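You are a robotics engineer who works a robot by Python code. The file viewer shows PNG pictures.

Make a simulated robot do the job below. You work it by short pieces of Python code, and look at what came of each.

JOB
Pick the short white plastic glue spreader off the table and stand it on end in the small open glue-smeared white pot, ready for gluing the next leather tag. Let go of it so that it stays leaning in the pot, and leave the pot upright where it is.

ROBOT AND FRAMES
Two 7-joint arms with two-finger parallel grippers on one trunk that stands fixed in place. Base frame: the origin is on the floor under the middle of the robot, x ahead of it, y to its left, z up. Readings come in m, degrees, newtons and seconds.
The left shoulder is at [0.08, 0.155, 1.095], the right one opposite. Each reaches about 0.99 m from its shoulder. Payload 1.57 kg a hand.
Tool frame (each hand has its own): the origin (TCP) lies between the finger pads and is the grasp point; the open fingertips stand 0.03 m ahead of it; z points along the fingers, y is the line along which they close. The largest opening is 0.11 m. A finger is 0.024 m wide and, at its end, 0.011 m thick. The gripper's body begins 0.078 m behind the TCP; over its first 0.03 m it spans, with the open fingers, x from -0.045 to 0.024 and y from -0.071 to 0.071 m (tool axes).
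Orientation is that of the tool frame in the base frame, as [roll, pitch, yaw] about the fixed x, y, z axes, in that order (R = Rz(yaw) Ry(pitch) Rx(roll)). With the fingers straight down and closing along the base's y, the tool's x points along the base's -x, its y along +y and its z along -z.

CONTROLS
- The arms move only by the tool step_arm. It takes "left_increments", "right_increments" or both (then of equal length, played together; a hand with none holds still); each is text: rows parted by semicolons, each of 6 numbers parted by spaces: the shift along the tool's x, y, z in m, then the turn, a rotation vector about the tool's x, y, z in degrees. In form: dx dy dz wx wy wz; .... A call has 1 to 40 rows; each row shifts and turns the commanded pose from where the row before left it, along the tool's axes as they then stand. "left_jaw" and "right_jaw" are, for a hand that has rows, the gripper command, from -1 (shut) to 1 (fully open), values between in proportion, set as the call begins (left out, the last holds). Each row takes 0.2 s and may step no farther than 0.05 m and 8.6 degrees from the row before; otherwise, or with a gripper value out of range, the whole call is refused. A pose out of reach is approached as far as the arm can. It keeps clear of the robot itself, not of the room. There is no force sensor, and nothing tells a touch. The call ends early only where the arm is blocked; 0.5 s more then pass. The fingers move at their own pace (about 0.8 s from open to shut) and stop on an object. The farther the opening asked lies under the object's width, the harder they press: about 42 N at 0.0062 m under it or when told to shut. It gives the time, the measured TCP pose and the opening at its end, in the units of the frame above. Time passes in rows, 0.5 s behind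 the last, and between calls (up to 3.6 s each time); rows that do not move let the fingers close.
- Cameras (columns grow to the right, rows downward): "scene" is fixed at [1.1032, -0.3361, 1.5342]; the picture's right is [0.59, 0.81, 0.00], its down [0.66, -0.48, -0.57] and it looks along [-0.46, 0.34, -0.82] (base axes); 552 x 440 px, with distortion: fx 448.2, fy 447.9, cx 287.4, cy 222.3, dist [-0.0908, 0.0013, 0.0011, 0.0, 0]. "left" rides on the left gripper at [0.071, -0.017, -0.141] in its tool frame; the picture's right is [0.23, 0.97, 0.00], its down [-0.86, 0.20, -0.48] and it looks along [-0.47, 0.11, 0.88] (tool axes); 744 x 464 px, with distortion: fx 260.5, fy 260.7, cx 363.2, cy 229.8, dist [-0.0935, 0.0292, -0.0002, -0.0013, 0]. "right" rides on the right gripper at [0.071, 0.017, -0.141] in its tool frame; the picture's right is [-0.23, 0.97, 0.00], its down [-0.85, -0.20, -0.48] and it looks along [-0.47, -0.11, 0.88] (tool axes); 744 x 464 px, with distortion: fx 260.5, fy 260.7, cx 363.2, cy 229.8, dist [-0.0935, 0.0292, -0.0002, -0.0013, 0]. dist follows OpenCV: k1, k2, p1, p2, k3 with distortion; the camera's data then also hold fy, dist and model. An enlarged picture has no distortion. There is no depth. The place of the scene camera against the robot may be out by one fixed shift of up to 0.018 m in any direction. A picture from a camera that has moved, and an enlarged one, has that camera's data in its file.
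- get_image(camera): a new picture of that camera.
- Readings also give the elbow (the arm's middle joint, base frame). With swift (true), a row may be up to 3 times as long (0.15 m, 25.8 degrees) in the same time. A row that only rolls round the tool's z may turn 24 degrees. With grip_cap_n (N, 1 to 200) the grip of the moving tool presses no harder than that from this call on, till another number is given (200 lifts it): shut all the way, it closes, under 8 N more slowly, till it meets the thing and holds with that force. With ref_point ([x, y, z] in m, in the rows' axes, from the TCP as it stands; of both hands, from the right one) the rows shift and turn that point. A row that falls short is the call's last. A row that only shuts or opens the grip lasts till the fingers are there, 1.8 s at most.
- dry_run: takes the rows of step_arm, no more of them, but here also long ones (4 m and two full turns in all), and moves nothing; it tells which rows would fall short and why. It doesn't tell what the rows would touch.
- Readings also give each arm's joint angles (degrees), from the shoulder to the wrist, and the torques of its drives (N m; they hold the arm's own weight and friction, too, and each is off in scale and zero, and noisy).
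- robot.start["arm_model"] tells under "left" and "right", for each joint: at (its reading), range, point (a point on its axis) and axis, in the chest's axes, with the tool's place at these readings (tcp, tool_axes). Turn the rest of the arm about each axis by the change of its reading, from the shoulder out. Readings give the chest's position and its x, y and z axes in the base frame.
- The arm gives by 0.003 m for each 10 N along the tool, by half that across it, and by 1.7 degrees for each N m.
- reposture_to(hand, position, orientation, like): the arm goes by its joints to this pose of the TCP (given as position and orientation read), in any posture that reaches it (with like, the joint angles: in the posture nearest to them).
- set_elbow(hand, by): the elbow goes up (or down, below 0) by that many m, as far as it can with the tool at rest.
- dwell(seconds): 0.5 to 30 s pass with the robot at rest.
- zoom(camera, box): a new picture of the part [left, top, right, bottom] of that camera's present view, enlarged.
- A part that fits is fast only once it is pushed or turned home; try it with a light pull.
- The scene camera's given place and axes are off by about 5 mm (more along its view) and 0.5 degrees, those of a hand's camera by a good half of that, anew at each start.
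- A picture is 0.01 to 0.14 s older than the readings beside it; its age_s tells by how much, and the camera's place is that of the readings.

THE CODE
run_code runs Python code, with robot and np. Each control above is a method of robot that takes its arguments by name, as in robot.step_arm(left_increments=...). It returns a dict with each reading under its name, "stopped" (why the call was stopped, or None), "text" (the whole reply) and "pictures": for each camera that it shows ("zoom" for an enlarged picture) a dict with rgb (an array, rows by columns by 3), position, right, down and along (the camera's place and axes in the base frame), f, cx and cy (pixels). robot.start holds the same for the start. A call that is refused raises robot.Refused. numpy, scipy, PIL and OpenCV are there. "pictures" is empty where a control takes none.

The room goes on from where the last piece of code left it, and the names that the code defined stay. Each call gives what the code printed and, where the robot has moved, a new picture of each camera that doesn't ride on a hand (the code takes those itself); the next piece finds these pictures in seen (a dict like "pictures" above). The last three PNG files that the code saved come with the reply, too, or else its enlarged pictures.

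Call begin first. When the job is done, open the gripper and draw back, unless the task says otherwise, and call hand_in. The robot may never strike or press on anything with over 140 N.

Request:
begin()

```text
The code runs in /workdir/runs/start0.
time: 0.0
left_position: [0.6619, 0.2922, 1.0435]
left_orientation: [-180.0, 0.0, -180.0]
left_width: 0.1103
left_joint angles: [9.0, 33.8, -2.1, 78.2, -8.5, 66.4, -7.5]
left_joint torques: [-4.29, -15.78, 0.47, -5.99, 0.01, 0.13, 0.08]
left_elbow: [0.33, 0.2445, 1.3884]
right_position: [0.6646, -0.2659, 1.0116]
right_orientation: [-180.0, 0.0, 180.0]
right_width: 0.1099
right_joint angles: [7.2, 35.3, -1.5, 81.7, -9.3, 61.9, -4.2]
right_joint torques: [-4.16, -21.62, 3.2, -8.01, -0.23, -0.19, 0.04]
right_elbow: [0.3373, -0.236, 1.3821]
chest position: [0.0846, 0.0004, 1.0975]
chest axes: [[1.0, -0.0002, -0.0038], [0.0002, 1.0, -0.0001], [0.0038, 0.0001, 1.0]]
at 0 s; pictures: scene
```

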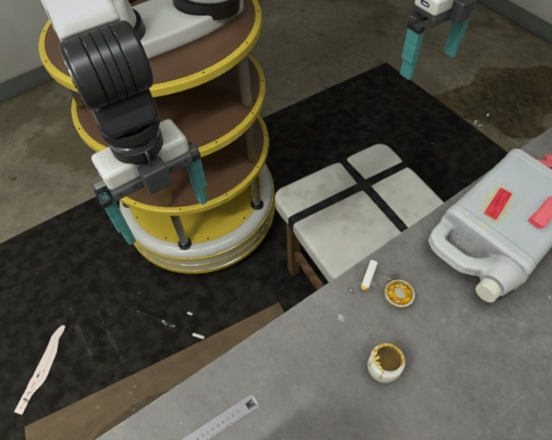

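```python
from PIL import Image
import cv2
def save(p,name,scale=1):
    im=Image.fromarray(np.asarray(p['rgb']).astype(np.uint8))
    if scale!=1: im=im.resize((int(im.width*scale),int(im.height*scale)),Image.LANCZOS)
    im.save(name)
print(robot.start.keys())
print(robot.start['arm_model'])
z=robot.zoom(camera='scene',box=[320,240,460,400])
zp=z['pictures']['zoom']; print({k:v for k,v in zp.items() if k!='rgb'}, zp['rgb'].shape)
save(zp,'z.png')
l=robot.get_image(camera='left'); r=robot.get_image(camera='right')
save(l['pictures']['left'],'l.png'); save(r['pictures']['right'],'r.png')
print({k:v for k,v in l['pictures']['left'].items() if k!='rgb'})
print(l['text'])
```

```text
dict_keys(['stopped', 'text', 'time', 'left_position', 'left_orientation', 'left_width', 'left_joint angles', 'left_joint torques', 'left_elbow', 'right_position', 'right_orientation', 'right_width', 'right_joint angles', 'right_joint torques', 'right_elbow', 'chest position', 'chest axes', 'pictures', 'arm_model'])
{'left': {'at': [9.02, 33.77, -2.1, 78.23, -8.53, 66.35, -7.46], 'range': [[-129.0, 129.0], [-84.0, 118.0], [-147.0, 147.0], [2.0, 147.0], [-164.0, 164.0], [-115.0, 115.0], [-172.0, 172.0]], 'point': [[-0.0036, 0.131, -0.1507], [-0.0042, 0.1549, -0.0026], [0.0601, 0.1806, 0.0926], [0.2414, 0.2435, 0.2926], [0.357, 0.2644, 0.2837], [0.5725, 0.2925, 0.1903], [0.573, 0.2925, 0.1203]], 'axis': [[-0.0038, 0.1593, 0.9872], [-0.1561, 0.975, -0.1579], [-0.5459, -0.2184, -0.8088], [-0.1862, 0.9729, -0.137], [-0.911, -0.1188, 0.3948], [-0.1296, 0.9916, -0.0008], [-0.0068, -0.0001, 1.0]], 'slides': [False, False, False, False, False, False, False], 'tcp': [0.5741, 0.2925, -0.0527], 'tool_axes': [[-1.0, 0.0003, -0.0068], [0.0003, 1.0, 0.0001], [0.0068, 0.0001, -1.0]]}, 'right': {'at': [7.25, 35.28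, -1.54, 81.66, -9.26, 61.86, -4.21], 'range': [[-129.0, 129.0], [-84.0, 118.0], [-147.0, 147.0], [2.0, 147.0], [-164.0, 164.0], [-115.0, 115.0], [-172.0, 172.0]], 'point': [[-0.0036, -0.1312, -0.1507], [-0.0042, -0.1551, -0.0026], [0.0629, -0.1788, 0.0911], [0.2505, -0.2357, 0.2871], [0.366, -0.2504, 0.2689], [0.5747, -0.2657, 0.1587], [0.5751, -0.2657, 0.0887]], 'axis': [[0.0038, 0.1594, -0.9872], [0.1256, 0.9793, 0.1586], [0.57, -0.202, 0.7964], [0.1473, 0.9787, 0.1429], [0.8824, -0.0648, -0.4659], [0.0735, 0.9973, 0.0005], [0.0065, 0.0, -1.0]], 'slides': [False, False, False, False, False, False, False], 'tcp': [0.5763, -0.2657, -0.0843], 'tool_axes': [[-1.0, 0.0001, -0.0065], [0.0001, 1.0, 0.0], [0.0065, 0.0, -1.0]]}}
{'position': array([ 1.1032, -0.3361,  1.5342]), 'right': array([0.588 , 0.8088, 0.    ]), 'down': array([ 0.6627, -0.4817, -0.5734]), 'along': array([-0.4638,  0.3372, -0.8193]), 'f': 1202.7, 'cx': -6.1, 'cy': -47.7, 'age_s': 0.057} (443, 552, 3)
{'position': array([0.592 , 0.2756, 1.1823]), 'right': array([-2.275e-01,  9.737e-01, -2.000e-04]), 'down': array([0.8555, 0.1999, 0.4778]), 'along': array([ 0.4653,  0.1084, -0.8785]), 'f': 260.5, 'cx': 363.2, 'cy': 229.8, 'fy': 260.7, 'dist': array([-0.0935,  0.0292, -0.0002, -0.0013,  0.    ]), 'model': 'radial', 'age_s': 0.029}
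taken
at 0 s; pictures: z.png, l.png, r.png
```

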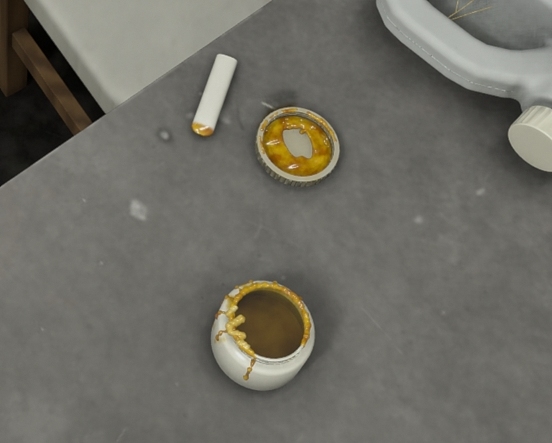

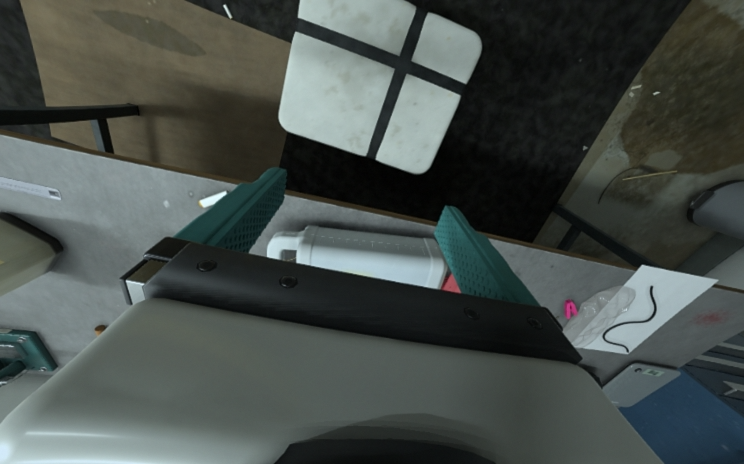

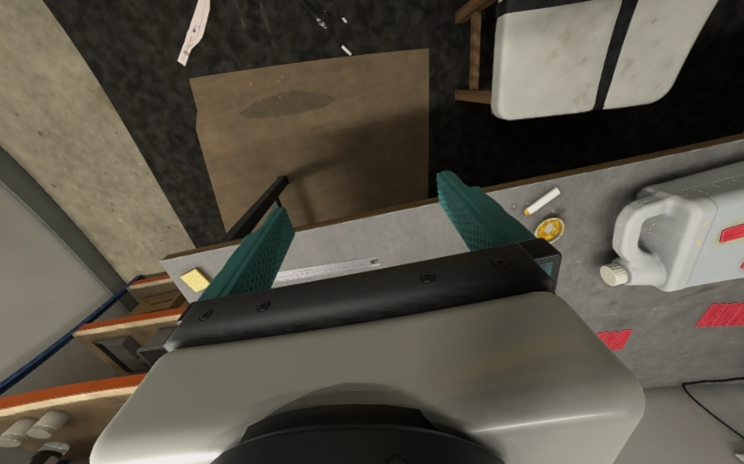

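```python
from scipy.spatial.transform import Rotation as Rot
def ray(p,u,v):
    f=p['f']; fy=p.get('fy',f)
    if p.get('dist') is not None:
        K=np.array([[f,0,p['cx']],[0,fy,p['cy']],[0,0,1]])
        x,y=cv2.undistortPointsIter(np.array([[[u,v]]],float),K,np.array(p['dist'],float),None,None,(3,100,1e-9))[0,0]
    else: x,y=(u-p['cx'])/f,(v-p['cy'])/fy
    d=x*np.array(p['right'])+y*np.array(p['down'])+np.array(p['along'])
    return np.array(p['position']),d/np.linalg.norm(d)
def tri(rays):
    A=np.zeros((3,3));b=np.zeros(3)
    for o,d in rays:
        M=np.eye(3)-np.outer(d,d);A+=M;b+=M@o
    X=np.linalg.solve(A,b)
    return X,[float(np.linalg.norm(np.cross(X-o,d))) for o,d in rays]
def onz(p,u,v,z):
    o,d=ray(p,u,v);return o+d*(z-o[2])/d[2]
def proj(p,X):
    X=np.asarray(X,float)-p['position']
    c=np.array([X@p['right'],X@p['down'],X@p['along']])
    f=p['f']; fy=p.get('fy',f)
    K=np.array([[f,0,p['cx']],[0,fy,p['cy']],[0,0,1]])
    d=np.array(p['dist'],float) if p.get('dist') is not None else np.zeros(5)
    return cv2.projectPoints(c[None],np.zeros(3),np.zeros(3),K,d)[0][0,0]
def zoom(cam,box,name=None):
    p=robot.zoom(camera=cam,box=[int(b) for b in box])['pictures']['zoom']
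    if name: save(p,name)
    return p
np.set_printoptions(precision=4,suppress=True)
zs=zoom('scene',[340,245,432,319],'zs.png')
zr=zoom('right',[490,170,614,248],'zr.png')
zl=zoom('left',[160,165,284,243],'zl.png')
print(zs['rgb'].shape,zr['rgb'].shape)
```

```text
(443, 552, 3) (462, 744, 3)
at 0 s; pictures: zs.png, zr.png, zl.png
```

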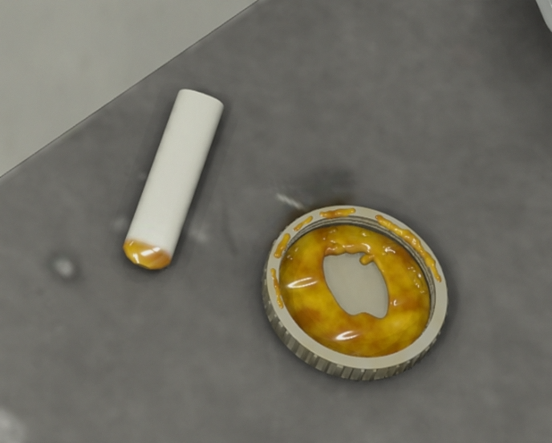

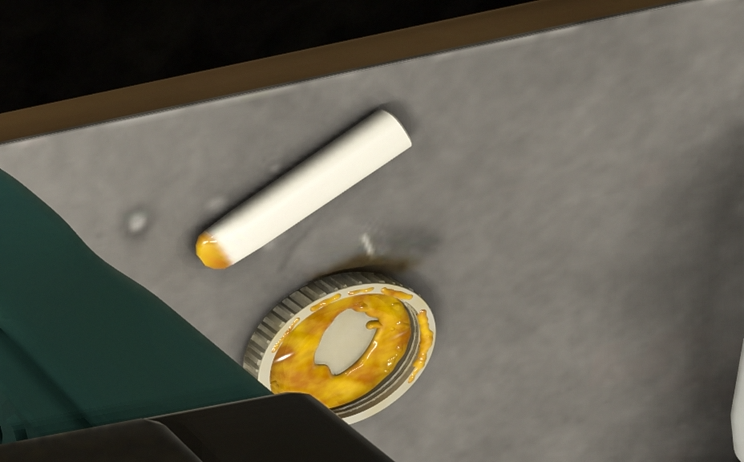

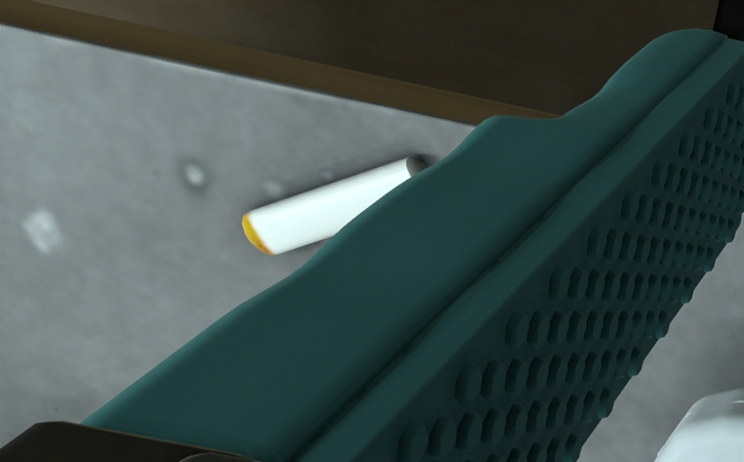

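```python
print('spot',tri([ray(zs,64,267),ray(zr,137,221),ray(zl,195,176)]))
print('spot lr',tri([ray(zr,137,221),ray(zl,195,176)]))
print('tip',tri([ray(zs,147,262),ray(zr,205,254),ray(zl,252,237)]))
print('tip lr',tri([ray(zr,205,254),ray(zl,252,237)]))
print('end',tri([ray(zs,202,97),ray(zr,398,126),ray(zl,420,172)]))
print('lid',tri([ray(zs,357,285),ray(zr,345,343)]))
```

```text
spot (array([ 0.8446, -0.0081,  0.7148]), [0.015049799707738704, 0.007855715002768205, 0.008746633161922389])
spot lr (array([ 0.8412, -0.0163,  0.7131]), [0.0011691921037128268, 0.001169192103712668])
tip (array([0.8609, 0.0129, 0.7198]), [0.016020950132419658, 0.008075277267049217, 0.009423472983714331])
tip lr (array([0.8568, 0.0043, 0.7184]), [0.0007270166997093725, 0.0007270166997095319])
end (array([0.8246, 0.0704, 0.7211]), [0.016438846634189822, 0.007710720022129037, 0.010756092735024956])
lid (array([0.9155, 0.0758, 0.7067]), [0.010004429824741803, 0.01000442982474174])
at 0 s; pictures: none, as the robot has not moved
```

```python
S0=robot.start['pictures']['scene']
off=np.array([0.8412,-0.0163,0.7131])-onz(zs,64,267,0.7131); print('off',off)
for n,(u,v,zz) in dict(pot=(386,357,0.76),lid=(400,292,0.725),jugcap=(487,290,0.76),jugh=(432,240,0.76),jugc=(515,152,0.8),edge1=(100,437,0.713),edge2=(440,205,0.713),ruler=(255,402,0.713)).items():
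    print(n,onz(S0,u,v,zz)+off)
state={'r':robot.start}
def RM(o): return Rot.from_euler('xyz',o,degrees=True).as_matrix()
def pose(h):
    r=state['r']; return np.array(r[h+'_position'],float),RM(r[h+'_orientation'])
def rows_between(p0,R0,p1,R1,step=0.03,ang=6,nmin=1):
    rv=Rot.from_matrix(R0.T@R1).as_rotvec()
    n=int(max(nmin,np.ceil(np.linalg.norm(p1-p0)/step),np.ceil(np.degrees(np.linalg.norm(rv))/ang)))
    rows=[];R=R0.copy()
    for i in range(n):
        d=R.T@((p1-p0)/n)
        rows.append(list(d)+list(np.degrees(rv/n)))
        R=R@Rot.from_rotvec(rv/n).as_matrix()
    return rows
def txt(rows): return '; '.join(' '.join('%.5f'%x for x in r) for r in rows)
def toolR(head,lean):
    # fingers lean from straight down toward the heading (deg); camera on the under/back side
    h=np.radians(head);t=np.radians(lean)
    a=np.array([np.cos(h),np.sin(h),0]);Z=np.array([0,0,1.])
    z=np.sin(t)*a-np.cos(t)*Z; y=np.cross(Z,a); x=np.cross(y,z)
    return np.column_stack([x,y,z])
def dry(h,wps):
    p,R=pose(h);rows=[]
    for p1,R1 in wps:
        rows+=rows_between(p,R,np.array(p1,float),R1,step=0.08,ang=15);p,R=np.array(p1,float),R1
    r=robot.dry_run(**{h+'_increments':txt(rows)}); print(r['text']); return r
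def move(h,p1,R1=None,jaw=None,step=0.03,ang=6,nmin=1,**kw):
    p,R=pose(h); p1=np.array(p1,float)
    if R1 is None:R1=R
    rows=rows_between(p,R,p1,R1,step,ang,nmin)
    for i in range(0,len(rows),40):
        a={h+'_increments':txt(rows[i:i+40])}; a.update(kw)
        if jaw is not None:a[h+'_jaw']=jaw
        r=robot.step_arm(**a); state['r']=r
        if r['stopped']: print('STOPPED',r['stopped']);break
    p,R=pose(h)
    print(h,'at',p,'err',(p-p1)*1000,'ang',np.degrees(Rot.from_matrix(R1.T@R).magnitude()).round(2),'w',r[h+'_width'],'q',r[h+'_joint angles'])
    return r
print(toolR(0,0))
dry('right',[([0.88,-0.10,0.92],toolR(15,28))])
```

```text
off [-0.0087 -0.0232  0.    ]
pot [ 0.9923 -0.0705  0.76  ]
lid [0.9066 0.0558 0.725 ]
jugcap [1.014  0.1787 0.76  ]
jugh [0.8684 0.1753 0.76  ]
jugc [0.8277 0.4868 0.8   ]
edge1 [ 0.805  -0.5484  0.713 ]
edge2 [0.7983 0.2946 0.713 ]
ruler [ 0.9094 -0.2955  0.713 ]
[[-1.  0.  0.]
 [ 0.  1.  0.]
 [ 0.  0. -1.]]
every row is in reach
at 0 s; pictures: scene
```

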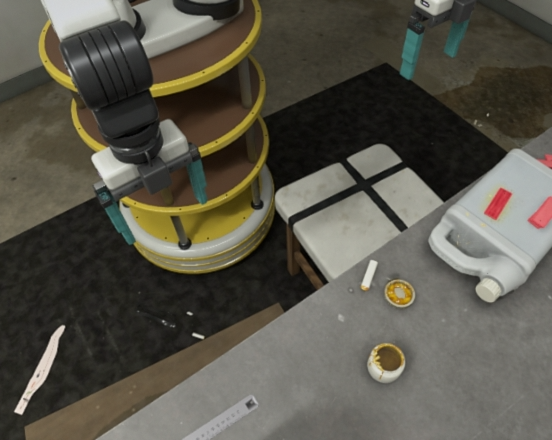

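```python
move('right',[0.88,-0.10,0.92],toolR(15,28))
r1=robot.get_image(camera='right')['pictures']['right']; save(r1,'r.png')
print(proj(r1,[0.99,-0.07,0.75]),proj(r1,[0.84,0.035,0.72]))
def zat(cam,p,X,hw=62,name=None):
    u,v=proj(p,X); W,H=p['rgb'].shape[1],p['rgb'].shape[0]
    hh=hw*H/W
    u=np.clip(u,hw,W-hw);v=np.clip(v,hh,H-hh)
    return zoom(cam,[u-hw,v-hh,u+hw,v+hh],name)
r1p=zat('right',r1,[0.99,-0.07,0.745],62,'a.png')
r1s=zat('right',r1,[0.85,0.035,0.72],75,'b.png')
```

```text
right at [ 0.8776 -0.0974  0.9206] err [-2.4  2.6  0.6] ang 0.2 w 0.1099 q [-0.7, 59.8, 4.6, 58.0, -10.7, 35.4, -7.8]
[365.5521 168.1732] [471.9346  37.5688]
at 3 s; pictures: scene, r.png, a.png, b.png
```

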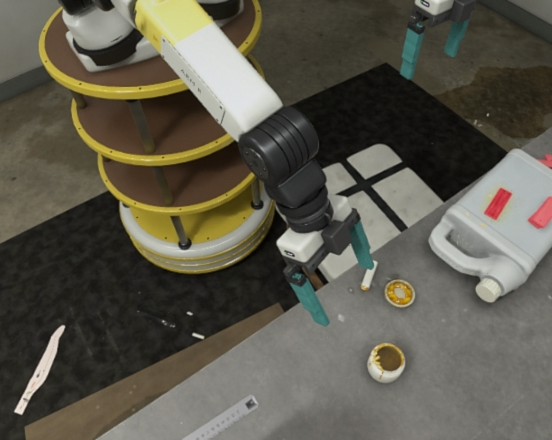

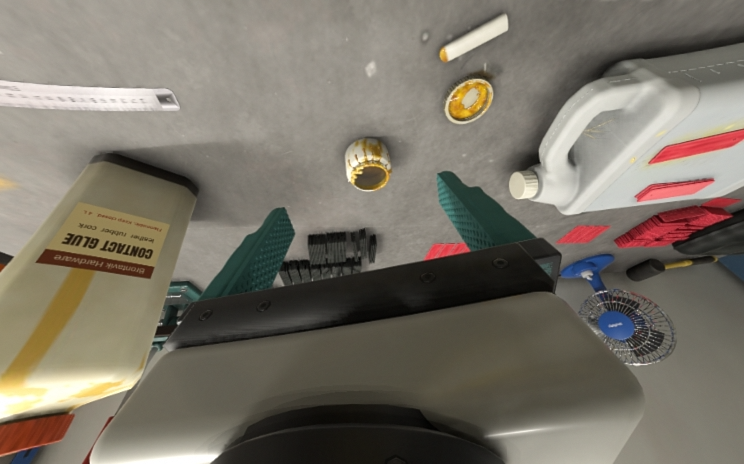

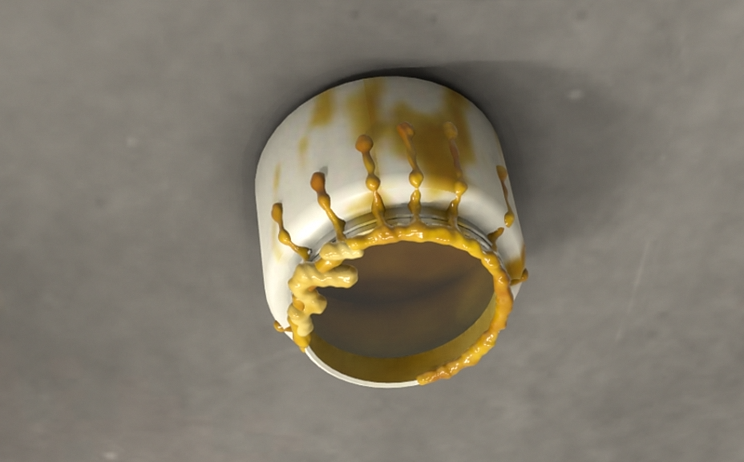

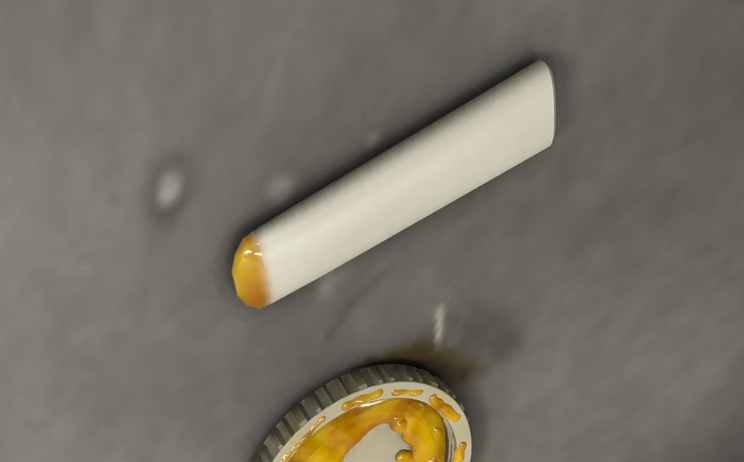

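```python
move('right',[0.86,0.0,0.84],toolR(0,25))
r2=robot.get_image(camera='right')['pictures']['right']; save(r2,'r.png')
r2p=zat('right',r2,[0.99,-0.07,0.74],62,'a.png')
r2s=zat('right',r2,[0.84,0.035,0.72],90,'b.png')
```

```text
right at [ 0.8605 -0.003   0.8387] err [ 0.5 -3.  -1.3] ang 0.26 w 0.1099 q [-16.1, 69.1, -9.3, 55.8, -9.9, 33.1, 19.6]
at 5 s; pictures: scene, r.png, a.png, b.png
```

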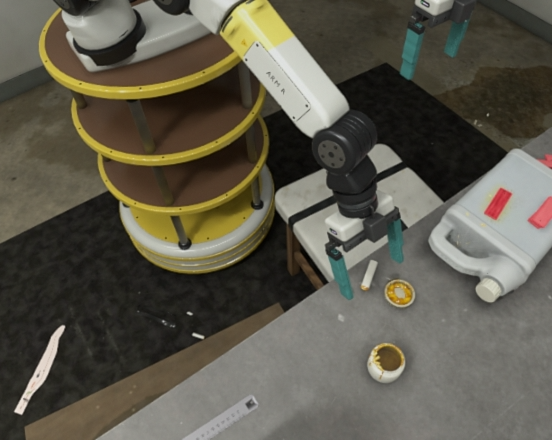

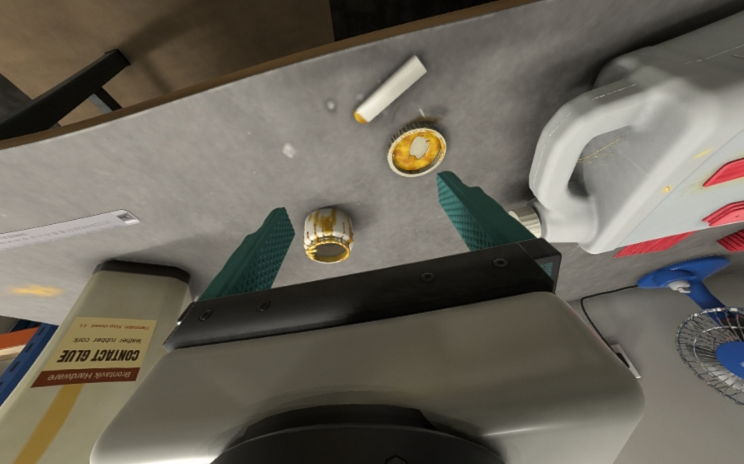

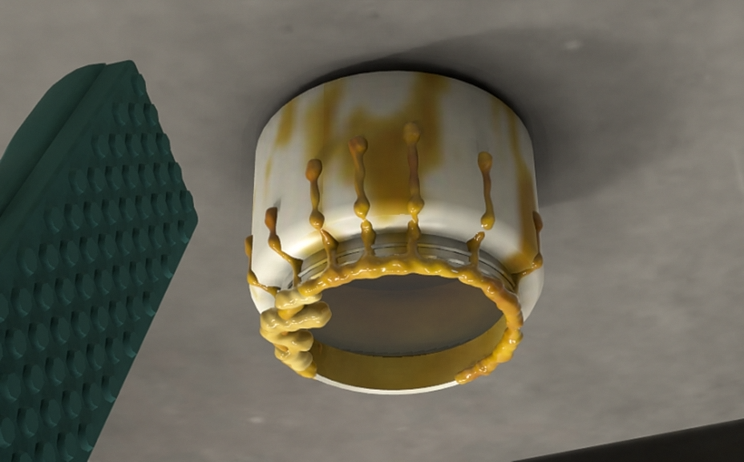

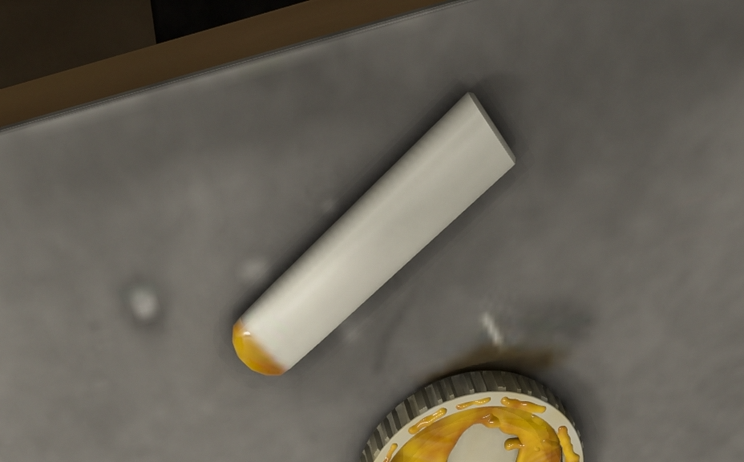

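```python
print('spot',tri([ray(r1s,170,188),ray(r2s,144,302)]),tri([ray(r1s,170,188),ray(r2s,144,302),ray(zr,137,221),ray(zl,195,176)]))
print('scratch',tri([ray(r1s,440,322),ray(r2s,490,328)]),tri([ray(r1s,440,322),ray(r2s,490,328),ray(zr,367,243)]))
print('spot3',tri([ray(r1s,373,139),ray(r2s,329,204)]))
print('spotpot',tri([ray(r1p,575,95),ray(r2p,571,45)]))
print('c1',tri([ray(r1s,542,61),ray(r2s,471,93)]))
print('c2',tri([ray(r1s,552,145),ray(r2s,515,162)]))
print('tip',tri([ray(r1s,236,283),ray(r2s,245,364)]))
for n,a,b in [('d1',(364,143),(359,146)),('d2',(406,131),(412,131)),('d3',(318,181),(314,167)),('blob',(347,276),(320,313)),('endr',(422,379),(461,378))]:
    print(n,tri([ray(r1p,*a),ray(r2p,*b)]))
print('d2?',tri([ray(r1p,406,131),ray(r2p,359,146)]),tri([ray(r1p,450,130),ray(r2p,412,131)]),tri([ray(r1p,364,143),ray(r2p,314,167)]))
```

```text
spot (array([ 0.8407, -0.0154,  0.7204]), [0.0006115889733790055, 0.0006115889733790341]) (array([ 0.8417, -0.0155,  0.7146]), [0.002489136136646267, 0.0012757671416393451, 0.0012445804188977363, 0.0023890482607555916])
scratch (array([0.8659, 0.0603, 0.7221]), [0.0009063794086822305, 0.0009063794086820767]) (array([0.8681, 0.0616, 0.7168]), [0.0022446267197984166, 0.0005537667847220871, 0.0018075239710533067])
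spot3 (array([0.8305, 0.0277, 0.7213]), [0.0007483727636504721, 0.0007483727636505309])
spotpot (array([ 0.9699, -0.0205,  0.7189]), [0.0010391208125999022, 0.0010391208125999968])
c1 (array([0.8154, 0.0566, 0.7262]), [0.0006100514282752422, 0.0006100514282749921])
c2 (array([0.8277, 0.0639, 0.7307]), [0.0008881491823118978, 0.0008881491823120304])
tip (array([0.8568, 0.0033, 0.7269]), [0.0005118416900720871, 0.0005118416900721653])
d1 (array([ 0.9791, -0.0703,  0.7246]), [0.00017475283549281138, 0.00017475283549286144])
d2 (array([ 0.9794, -0.0594,  0.7219]), [0.0013472857814804348, 0.001347285781480294])
d3 (array([ 0.988 , -0.0819,  0.7234]), [0.002413697867304851, 0.0024136978673047166])
blob (array([ 0.9821, -0.0788,  0.7643]), [0.0009652475330080847, 0.0009652475330082431])
endr (array([ 1.0156, -0.0591,  0.7651]), [0.0010507096638926311, 0.0010507096638925134])
d2? (array([ 0.9626, -0.064 ,  0.7401]), [0.0008524304435386308, 0.000852430443538746]) (array([ 0.9646, -0.0536,  0.7375]), [0.0009329099276287275, 0.0009329099276288175]) (array([ 0.9637, -0.0736,  0.7423]), [0.0009824623886527913, 0.000982462388652607])
at 5 s; pictures: none, as the robot has not moved
```

```python
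sp=zoom('scene',[340,325,432,399],'a.png')
Rz180=np.diag([-1.,-1,1])
E=np.array([0.8215,0.060,0.725]);T=np.array([0.8568,0.0033,0.725]);a=(T-E)/np.linalg.norm(T-E);head=np.degrees(np.arctan2(a[1],a[0]));print(head,np.linalg.norm(T-E))
G=E+a*0.008
def tcp_for(G,R,d=0.022): return np.array(G)-R[:,2]*d
for flip in (0,1):
  for th,L in ((25,60),):
    Rg=toolR(head,th); Rp=toolR(-13,L)@Rz180
    if flip: Rg=Rg@Rz180; Rp=Rp@Rz180
    pg=tcp_for(G,Rg); pp=tcp_for([0.988,-0.064,0.785],Rp)
    Rm=Rot.from_matrix(toolR(-30,40)).as_matrix()@Rot.from_euler('z',90,degrees=True).as_matrix()
    print('flip',flip)
    dry('left',[(pg+[0,0,0.15],Rg),(pg,Rg)])
    Rm=toolR(-20,45)@Rot.from_euler('z',90,degrees=True).as_matrix()
    dry('left',[([0.88,0,0.9],Rm),(pp+[0,0,0.06],Rp),(pp,Rp)])
```

```text
-58.09464106336215 0.06679056819641528
flip 0
every row is in reach
left hand would fall short: row 6, 7, 8, 9, 10, 11, 12, 13, 14, 15 (row 6: the arm would meet the other arm; short by 0.011 m and 3.0 degrees; no clear posture reaches the last pose from here)
flip 1
every row is in reach
left hand would fall short: row 6, 7, 8, 9, 10, 11, 12, 13, 14, 15, 16 (row 6: the arm would meet the other arm; short by 0.011 m and 3.0 degrees; no clear posture reaches the last pose from here)
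at 5 s; pictures: scene, a.png
```

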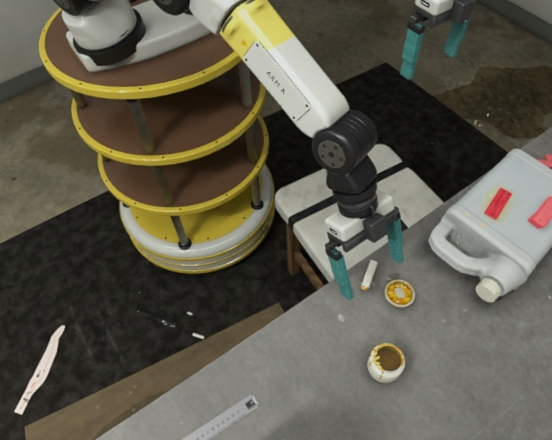

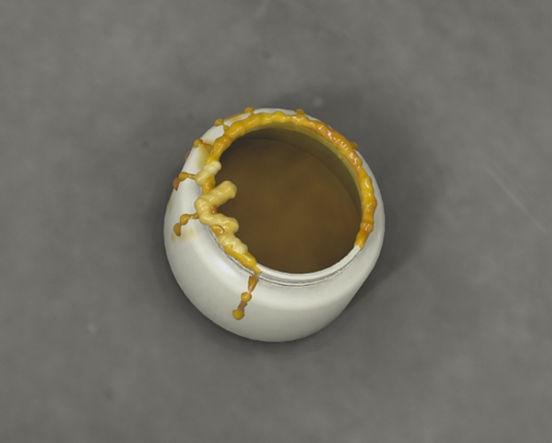

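```python
for uv in [(98,156),(197,188)]: print('can',onz(r1,*uv,0.718))
for uv in [(100,262),(188,275)]: print('can',onz(r2,*uv,0.718))
for n,u1,u2 in [('jugcap',(522,184),(522,222)),('red1',(650,162),(703,185)),('red2',(635,197),(703,220))]:
    print(n,tri([ray(r1,*u1),ray(r2,*u2)]))
move('right',[0.86,-0.16,0.84],toolR(35,30))
r3=robot.get_image(camera='right')['pictures']['right']; save(r3,'r.png')
r3p=zat('right',r3,[0.99,-0.066,0.745],62,'a.png')
r3s=zat('right',r3,[0.84,0.035,0.72],75,'b.png')
```

```text
can [ 0.9766 -0.4214  0.718 ]
can [ 1.0449 -0.3235  0.718 ]
can [ 0.9716 -0.4174  0.718 ]
can [ 1.0488 -0.3284  0.718 ]
jugcap (array([1.0151, 0.1733, 0.7628]), [0.002021709471563716, 0.0020217094715638344])
red1 (array([0.925 , 0.2681, 0.8173]), [0.0015821818283008697, 0.0015821818283009643])
red2 (array([0.9962, 0.3293, 0.8139]), [0.0015006558375652995, 0.0015006558375652427])
right at [ 0.8584 -0.1599  0.8419] err [-1.6  0.1  1.9] ang 0.35 w 0.1099 q [17.2, 66.5, 22.8, 59.6, -14.6, 33.5, -38.3]
at 6 s; pictures: scene, r.png, a.png, b.png
```

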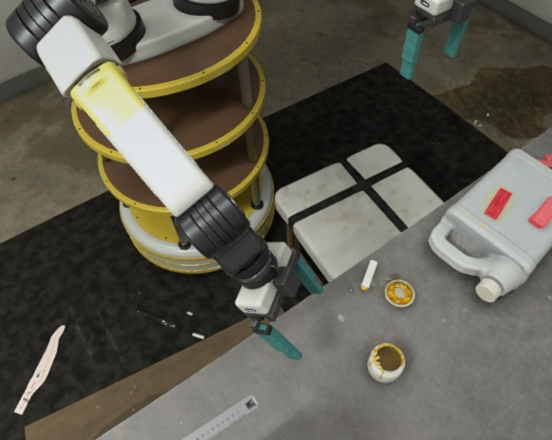

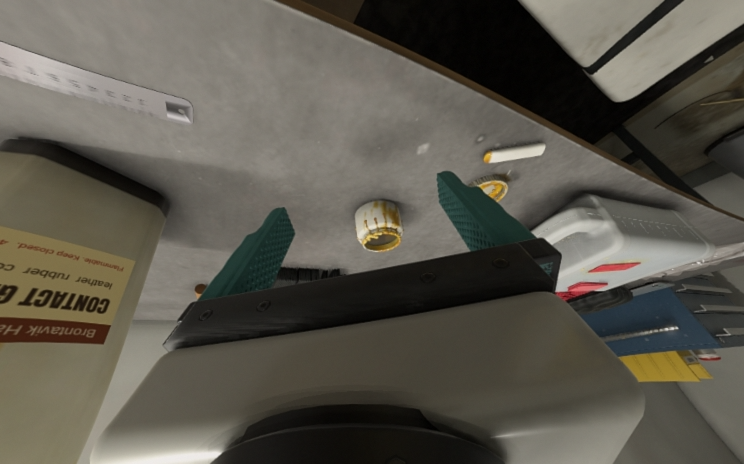

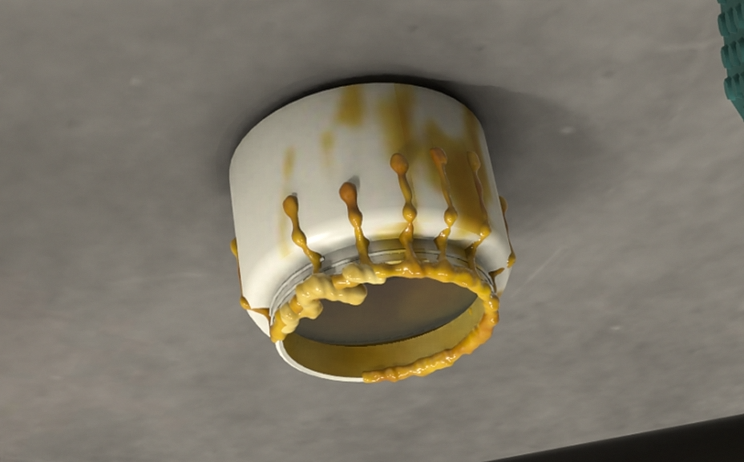

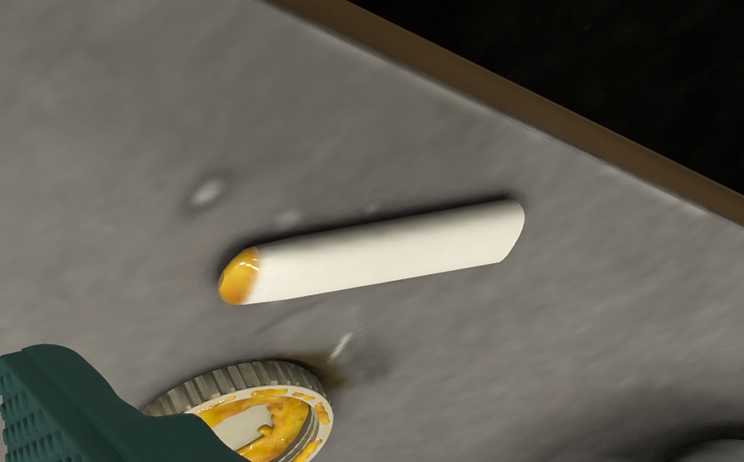

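```python
move('right',[0.83,-0.27,0.86],toolR(45,25))
r4=robot.get_image(camera='right')['pictures']['right']; save(r4,'r.png')
r4p=zat('right',r4,[0.99,-0.066,0.745],62,'a.png')
r4s=zat('right',r4,[0.84,0.035,0.72],62,'b.png')
for flip in (0,1):
  for L in (50,60,70):
    Rp=toolR(-13,L)@Rz180
    if flip: Rp=Rp@Rz180
    pp=tcp_for([0.988,-0.064,0.785],Rp)
    print('flip',flip,L)
    Rm=toolR(-20,45)@Rot.from_euler('z',90,degrees=True).as_matrix()
    dry('left',[([0.88,0.05,0.9],Rm),(pp+[0,0,0.06],Rp),(pp,Rp)])
```

```text
right at [ 0.8313 -0.2706  0.8582] err [ 1.3 -0.6 -1.8] ang 0.35 w 0.1099 q [26.6, 67.0, 27.6, 51.7, -15.2, 49.7, -56.1]
flip 0 50
every row is in reach
flip 0 60
every row is in reach
flip 0 70
every row is in reach
flip 1 50
every row is in reach
flip 1 60
every row is in reach
flip 1 70
every row is in reach
at 8 s; pictures: scene, r.png, a.png, b.png
```

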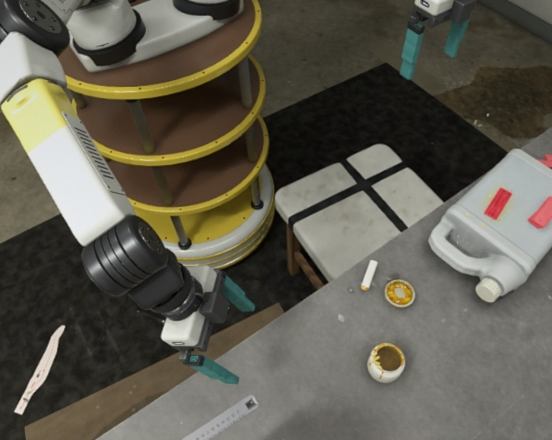

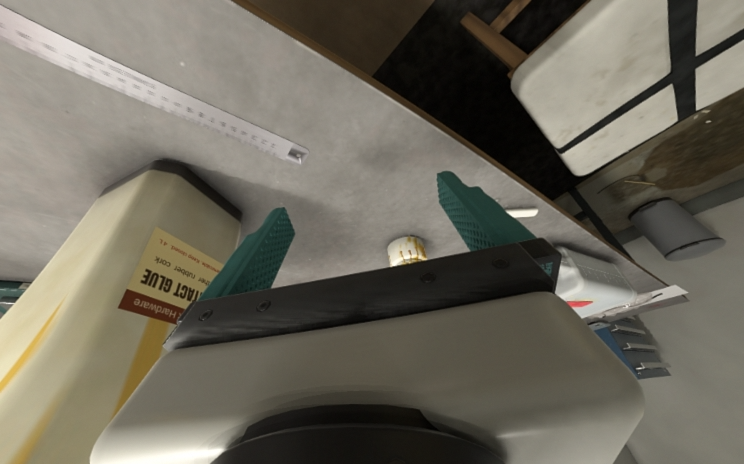

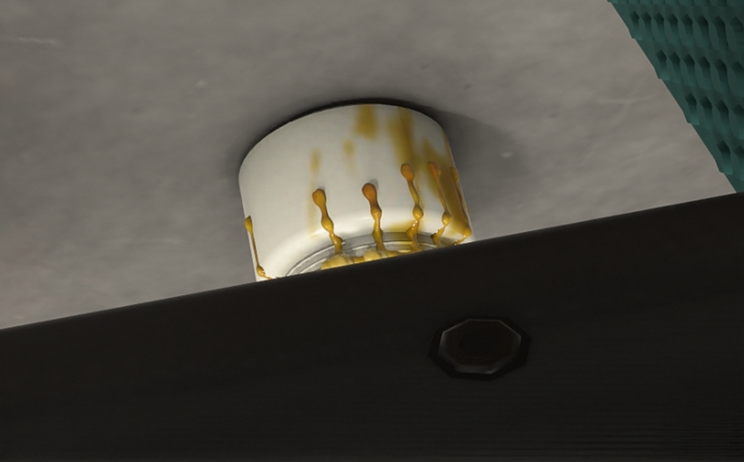

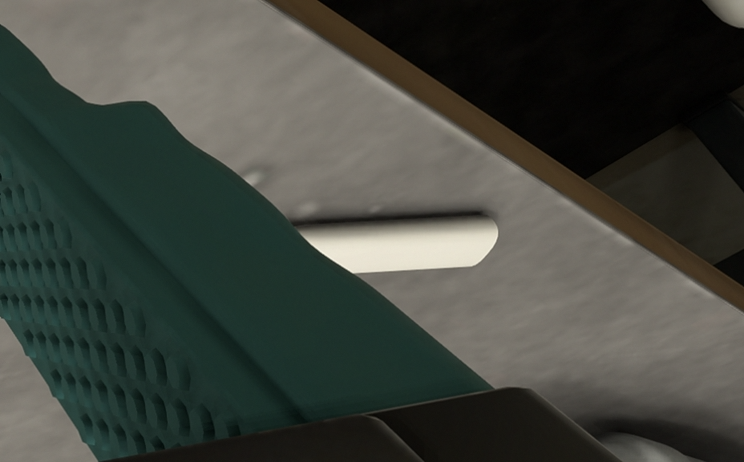

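```python
move('left',[0.87,0.06,0.90],toolR(-20,27))
l1=robot.get_image(camera='left')['pictures']['left']; save(l1,'l.png')
l1p=zat('left',l1,[0.99,-0.066,0.745],62,'a.png')
l1s=zat('left',l1,[0.84,0.035,0.72],75,'b.png')
```

```text
left at [0.8706 0.058  0.903 ] err [ 0.6 -2.   3. ] ang 0.18 w 0.1103 q [-2.9, 61.4, 5.4, 58.6, -10.6, 34.9, -10.3]
at 11 s; pictures: scene, l.png, a.png, b.png
```

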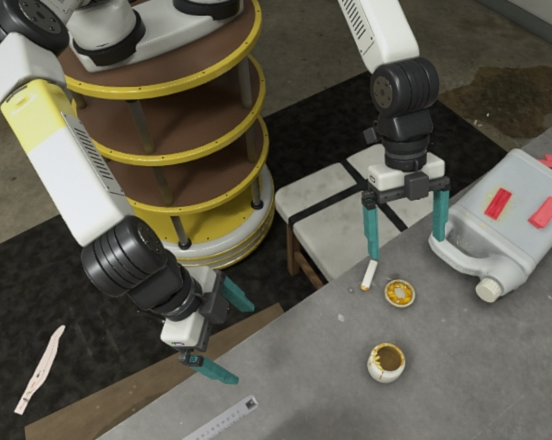

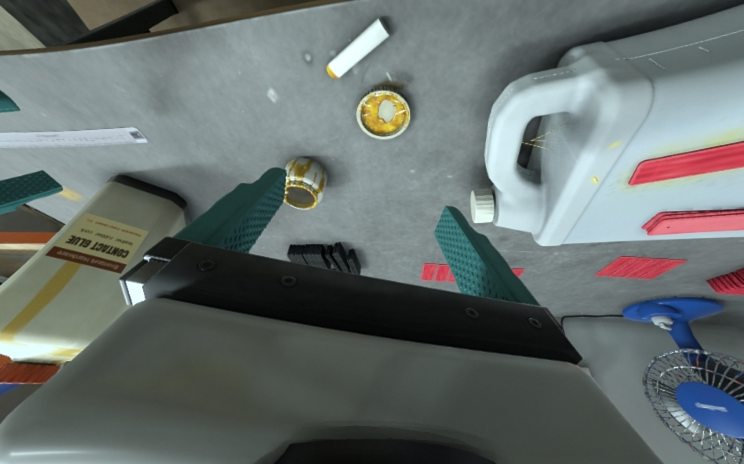

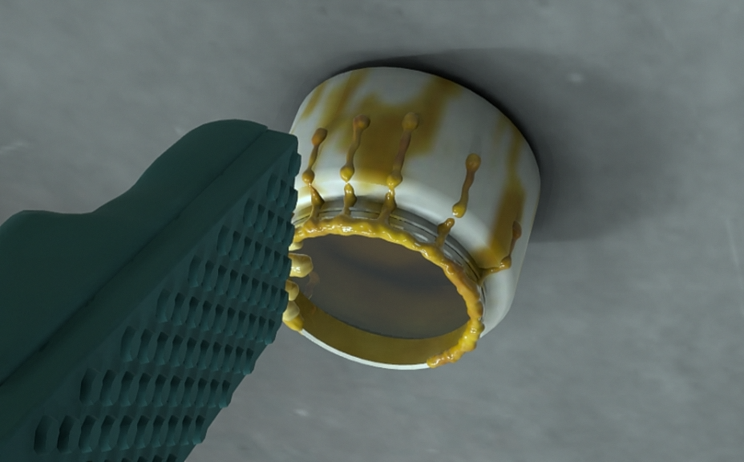

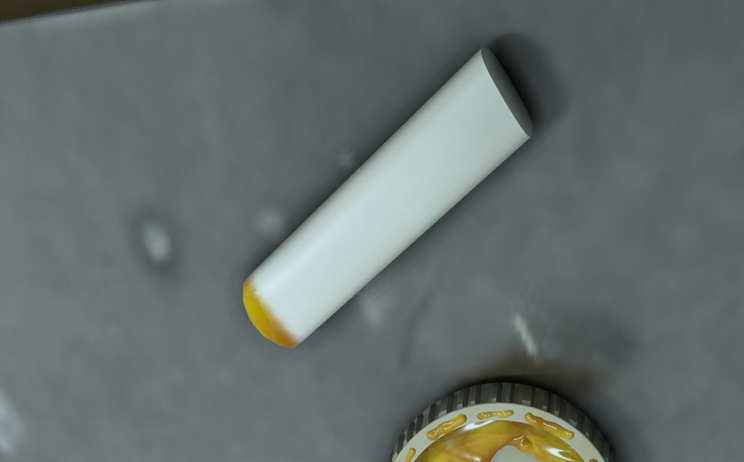

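```python
move('left',[0.825,0.055,0.83],toolR(-58,22))
l2=robot.get_image(camera='left')['pictures']['left']; save(l2,'l.png')
l2p=zat('left',l2,[0.99,-0.066,0.745],62,'a.png')
l2s=zat('left',l2,[0.84,0.035,0.72],75,'b.png')
```

```text
left at [0.8218 0.0559 0.8285] err [-3.2  0.9 -1.5] ang 0.25 w 0.1103 q [8.3, 69.4, 22.2, 55.6, -15.0, 45.6, -52.0]
at 13 s; pictures: scene, l.png, a.png, b.png
```

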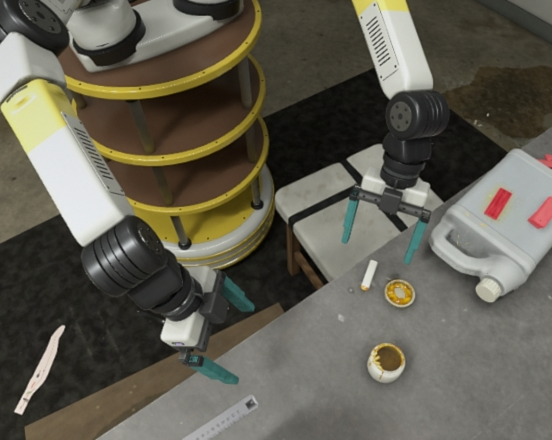

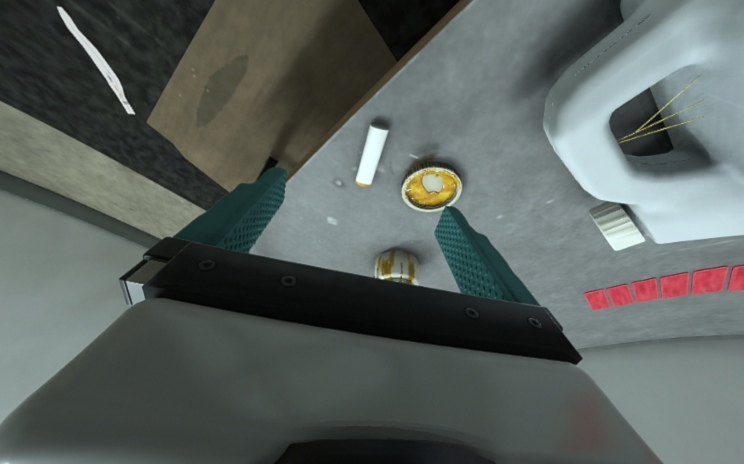

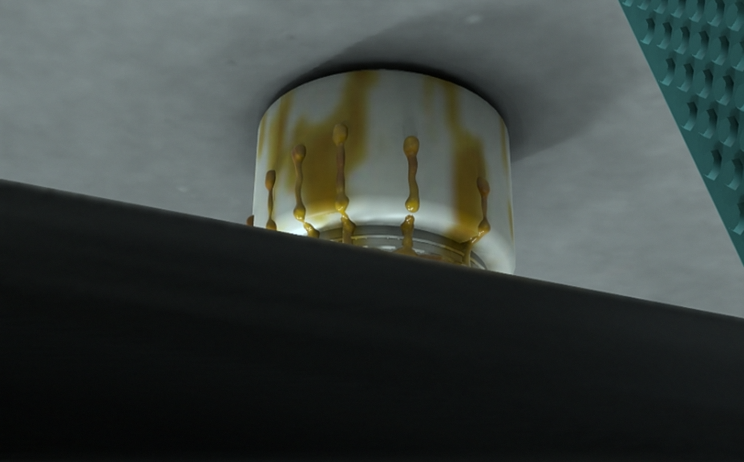

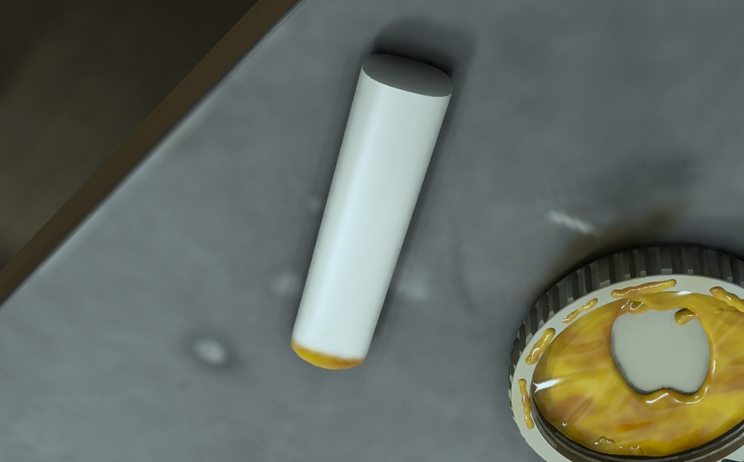

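```python
from scipy.optimize import least_squares
V=dict(zs=('s',0,zs),sp=('s',0,sp),zr=('r',1,zr),zl=('l',2,zl),r1s=('r',3,r1s),r1p=('r',3,r1p),r2s=('r',4,r2s),r2p=('r',4,r2p),r3s=('r',5,r3s),r3p=('r',5,r3p),r4s=('r',6,r4s),r4p=('r',6,r4p),l1s=('l',7,l1s),l1p=('l',7,l1p),l2s=('l',8,l2s),l2p=('l',8,l2p))
OB=dict(
spot=dict(zs=(64,267),zr=(137,221),zl=(195,176),r1s=(170,188),r2s=(144,302),r3s=(208,192),l1s=(157,243),l2s=(210,351)),
scratch=dict(zs=(290,201),zr=(367,243),r1s=(440,322),r2s=(490,328),r3s=(342,346),l1s=(525,335),l2s=(571,222)),
spot3=dict(r1s=(373,139),r2s=(329,204),r3s=(372,209),r4s=(377,209),l1s=(345,159),l2s=(314,205)),
spotpot=dict(r1p=(575,95),r2p=(571,45),r3p=(567,130),r4p=(507,155),l1p=(575,78),l2p=(473,19)),
A=dict(r1p=(364,143),r2p=(314,167),r3p=(399,163),r4p=(407,171),l1p=(320,135),l2p=(271,178)),
B=dict(r1p=(406,131),r2p=(359,146),r3p=(438,157),l1p=(362,122),l2p=(299,153)),
C=dict(r1p=(450,130),r2p=(412,131),r3p=(474,160),l1p=(411,121),l2p=(340,132)),
D=dict(r1p=(318,181),r2p=(271,215),r3p=(348,192),r4p=(369,191)),
E=dict(r1p=(278,211),r2p=(250,243),r3p=(290,204),r4p=(319,197),sp=(178,229)),
F=dict(r2p=(485,160),l1p=(473,161),l2p=(411,145)),
blob=dict(r1p=(347,276),r2p=(320,313),r3p=(357,294),sp=(228,189),l1p=(302,265)),
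endr=dict(r1p=(425,378),r2p=(463,377),r3p=(369,376),l1p=(434,361),sp=(360,242)),
lid=dict(r1s=(403,457),r2s=(511,444),r3s=(264,431),l2s=(683,317),zs=(367,259),zr=(373,325)))
def corr(p,c):
    M=np.column_stack([p['right'],p['down'],p['along']])
    q=dict(p); q['position']=np.array(p['position'])+M@c[:3]
    M2=M@Rot.from_rotvec(c[3:]).as_matrix(); q['right'],q['down'],q['along']=M2.T
    return q
def pj(p,X):
    X=np.asarray(X)-p['position'];z=X@p['along']
    return np.stack([p['f']*(X@p['right'])/z+p['cx'],p['f']*(X@p['down'])/z+p['cy']],-1)
def BA():
    global CC,PT,VC
    names=list(OB);nv=max(v[1] for v in V.values())+1
    X0=np.array([tri([ray(V[k][2],*uv) for k,uv in OB[n].items()])[0] for n in names])
    ci={'s':0,'r':1,'l':2}
    def un(x): return x[:18].reshape(3,6),x[18:18+6*nv].reshape(nv,6),x[18+6*nv:].reshape(-1,3)
    def res(x):
        C,W,X=un(x);out=[]
        P={k:corr(v[2],C[ci[v[0]]]+W[v[1]]) for k,v in V.items()}
        for n,Xn in zip(names,X):
            for k,uv in OB[n].items(): out+=list((pj(P[k],Xn)-uv)/2.0)
        out+=list(C[0]/([0.013]*3+[0.009]*3))+list((C[1:]/([0.003]*3+[0.005]*3)).ravel())+list((W/([0.0005]*3+[0.0015]*3)).ravel())
        zt=X[:4,2]; out+=list((zt-zt.mean())/0.0003)
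        return np.array(out)
    s=least_squares(res,np.r_[np.zeros(18+6*nv),X0.ravel()],x_scale=0.001,loss='soft_l1')
    C,W,X=un(s.x);print('cost',s.cost,len(s.fun));print(C*1000)
    CC={k:C[i] for k,i in ci.items()};PT=dict(zip(names,X))
    VC={k:corr(v[2],C[ci[v[0]]]+W[v[1]]) for k,v in V.items()}
    for n in names: print(n,PT[n],[ (k,np.linalg.norm(pj(VC[k],PT[n])-uv).round(1)) for k,uv in OB[n].items() if np.linalg.norm(pj(VC[k],PT[n])-uv)>3])
    cov=np.linalg.inv(s.jac.T@s.jac);print('sd',np.sqrt(np.diag(cov))[18+6*nv:][:3]*1000)
BA()
```

```text
cost 11.9591536190928 218
[[-11.4209   1.0777  11.0799  -0.8309 -11.0486   3.4069]
 [  1.4007  -2.769   -5.1123  -1.1584   0.2616  -2.6009]
 [ -0.5346  -0.9026   1.5525  -1.295   -0.7784  -0.7725]]
spot [ 0.8374 -0.0138  0.717 ] []
scratch [0.8641 0.0645 0.7169] []
spot3 [0.8271 0.0303 0.717 ] []
spotpot [ 0.968  -0.0185  0.7169] []
A [ 0.961  -0.0725  0.7414] []
B [ 0.9601 -0.0627  0.7389] []
C [ 0.962  -0.0522  0.7364] []
D [ 0.9663 -0.0832  0.7475] []
E [ 0.9763 -0.0918  0.7455] []
F [ 0.9718 -0.0396  0.7398] []
blob [ 0.9789 -0.0774  0.7644] []
endr [ 1.0134 -0.057   0.7643] []
lid [0.8962 0.0685 0.7197] []
sd [0.9147 1.076  2.1164]
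at 13 s; pictures: none, as the robot has not moved
```

```python
def T3(**o): 
    X,e=tri([ray(VC[k],*uv) for k,uv in o.items()]); return X,np.round(np.array(e)*1000,1)
print('endc',T3(l2s=(407,75),l1s=(507,92),r2s=(493,127)))
print('c1',T3(l2s=(362,66),l1s=(484,48),r2s=(471,93)))
print('c2',T3(l2s=(452,88),l1s=(531,137),r2s=(515,162)))
print('tip',T3(r1s=(235,281),r2s=(245,362),r3s=(221,284),zs=(146,264),l1s=(259,330)))
for k,uv in dict(l2s=(326,368),l1s=(259,330),r2s=(245,362),r1s=(235,281),r3s=(219,286),zs=(146,268)).items(): print(k,onz(VC[k],*uv,0.7215))
for k,uv in [('l2s',(291,343)),('l2s',(366,360)),('l1s',(245,283)),('l1s',(297,344))]: print(k,onz(VC[k],*uv,0.7215))
# rim outer white edge
rim=dict(r1p=[(307,352),(330,373),(360,385),(390,387),(415,384)],r2p=[(320,379),(350,389),(390,394),(425,392),(455,384)],r3p=[(277,348),(292,367),(320,378),(350,381)],l1p=[(305,335),(340,356),(380,367),(420,368)],sp=[(265,274),(290,279),(320,276),(345,263)])
def rr(x):
    return np.concatenate([[np.linalg.norm(onz(VC[k],*uv,x[2])[:2]-x[:2])-x[3] for uv in L] for k,L in rim.items()])*1000
s=least_squares(rr,[0.99,-0.065,0.764,0.022]);print(s.x,s.fun.round(1))
print('inner',[ (np.linalg.norm(onz(VC['sp'],*uv,s.x[2])[:2]-s.x[:2])*1000).round(1) for uv in [(265,267),(295,273),(330,264),(352,245),(362,205),(330,145),(280,124),(235,140),(218,165),(236,190),(237,225)]])
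base=dict(r1p=[(262,160),(300,105),(385,75),(460,95),(495,135)],r2p=[(258,140),(300,95),(390,70),(480,88),(528,135)],r3p=[(232,160),(280,107),(380,82),(450,97)],l1p=[(300,105),(385,66),(470,93),(530,150)],l2p=[(262,115),(310,82),(380,68),(460,85),(503,118)])
s2=least_squares(lambda x:np.concatenate([[np.linalg.norm(onz(VC[k],*uv,0.719)[:2]-x[:2])-x[2] for uv in L] for k,L in base.items()])*1000,[0.99,-0.065,0.03]);print(s2.x,s2.fun.round(1))
```

```text
endc (array([0.8183, 0.0642, 0.7224]), array([0.2, 0.1, 0.2]))
c1 (array([0.8113, 0.0601, 0.7231]), array([0.2, 0.5, 0.3]))
c2 (array([0.8256, 0.0684, 0.7228]), array([0.4, 0.1, 0.3]))
tip (array([0.8544, 0.0058, 0.7224]), array([0.9, 0.4, 0.3, 0.7, 0.4]))
l2s [0.8555 0.0049 0.7215]
l1s [0.8553 0.0056 0.7215]
r2s [0.8548 0.0055 0.7215]
r1s [0.8539 0.0058 0.7215]
r3s [0.8559 0.0069 0.7215]
zs [0.8554 0.006  0.7215]
l2s [0.8456 0.0043 0.7215]
l2s [0.8597 0.013  0.7215]
l1s [0.8456 0.0049 0.7215]
l1s [0.859  0.0136 0.7215]
[ 0.9923 -0.0651  0.7649  0.0234] [-0.1 -0.2  0.1 -0.1 -0.1 -0.4 -0.4 -0.1  0.2 -0.1  0.   0.3  0.4  0.3
 -0.1  0.1 -0.1 -0.   0.7  0.1 -0.3 -0.3]
inner [np.float64(22.1), np.float64(21.5), np.float64(21.0), np.float64(21.1), np.float64(21.1), np.float64(21.7), np.float64(23.0), np.float64(23.1), np.float64(22.9), np.float64(16.1), np.float64(18.3)]
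[ 0.9911 -0.0645  0.0306] [-0.5  0.2  0.4  0.  -0.1  0.1 -0.5 -0.2 -0.1 -0.  -0.2  0.  -0.  -0.
  0.4  0.3 -0.8 -0.1  0.5 -0.4  0.5  0.1  0.5]
at 13 s; pictures: none, as the robot has not moved
```

```python
PC=np.array([0.9917,-0.0648])
def circ(im,p,r,z,col,s=1,o=(0,0)):
    t=np.linspace(0,2*np.pi,60);X=np.c_[PC[0]+r*np.cos(t),PC[1]+r*np.sin(t),np.full(60,z)]
    for u,v in pj(p,X): cv2.circle(im,(int((u-o[0])*s),int((v-o[1])*s)),1,col,-1)
tiles=[]
for k,(x0,y0) in dict(r1p=(270,170),l1p=(260,160),sp=(160,70)).items():
    im=np.asarray(VC[k]['rgb'])[y0:y0+240,x0:x0+250].astype(float)
    im=np.clip((im-25)*3.0,0,255).astype(np.uint8); im=cv2.resize(im,None,fx=2,fy=2,interpolation=cv2.INTER_CUBIC)
    im2=im.copy()
    circ(im2,VC[k],0.028,0.720,(255,0,0),2,(x0,y0));circ(im2,VC[k],0.028,0.730,(0,255,0),2,(x0,y0));circ(im2,VC[k],0.028,0.740,(0,0,255),2,(x0,y0));circ(im2,VC[k],0.0234,0.765,(255,0,255),2,(x0,y0))
    tiles.append(np.vstack([im,im2]))
Image.fromarray(np.hstack(tiles)).save('a.png')
```

```text
at 13 s; pictures: a.png
```

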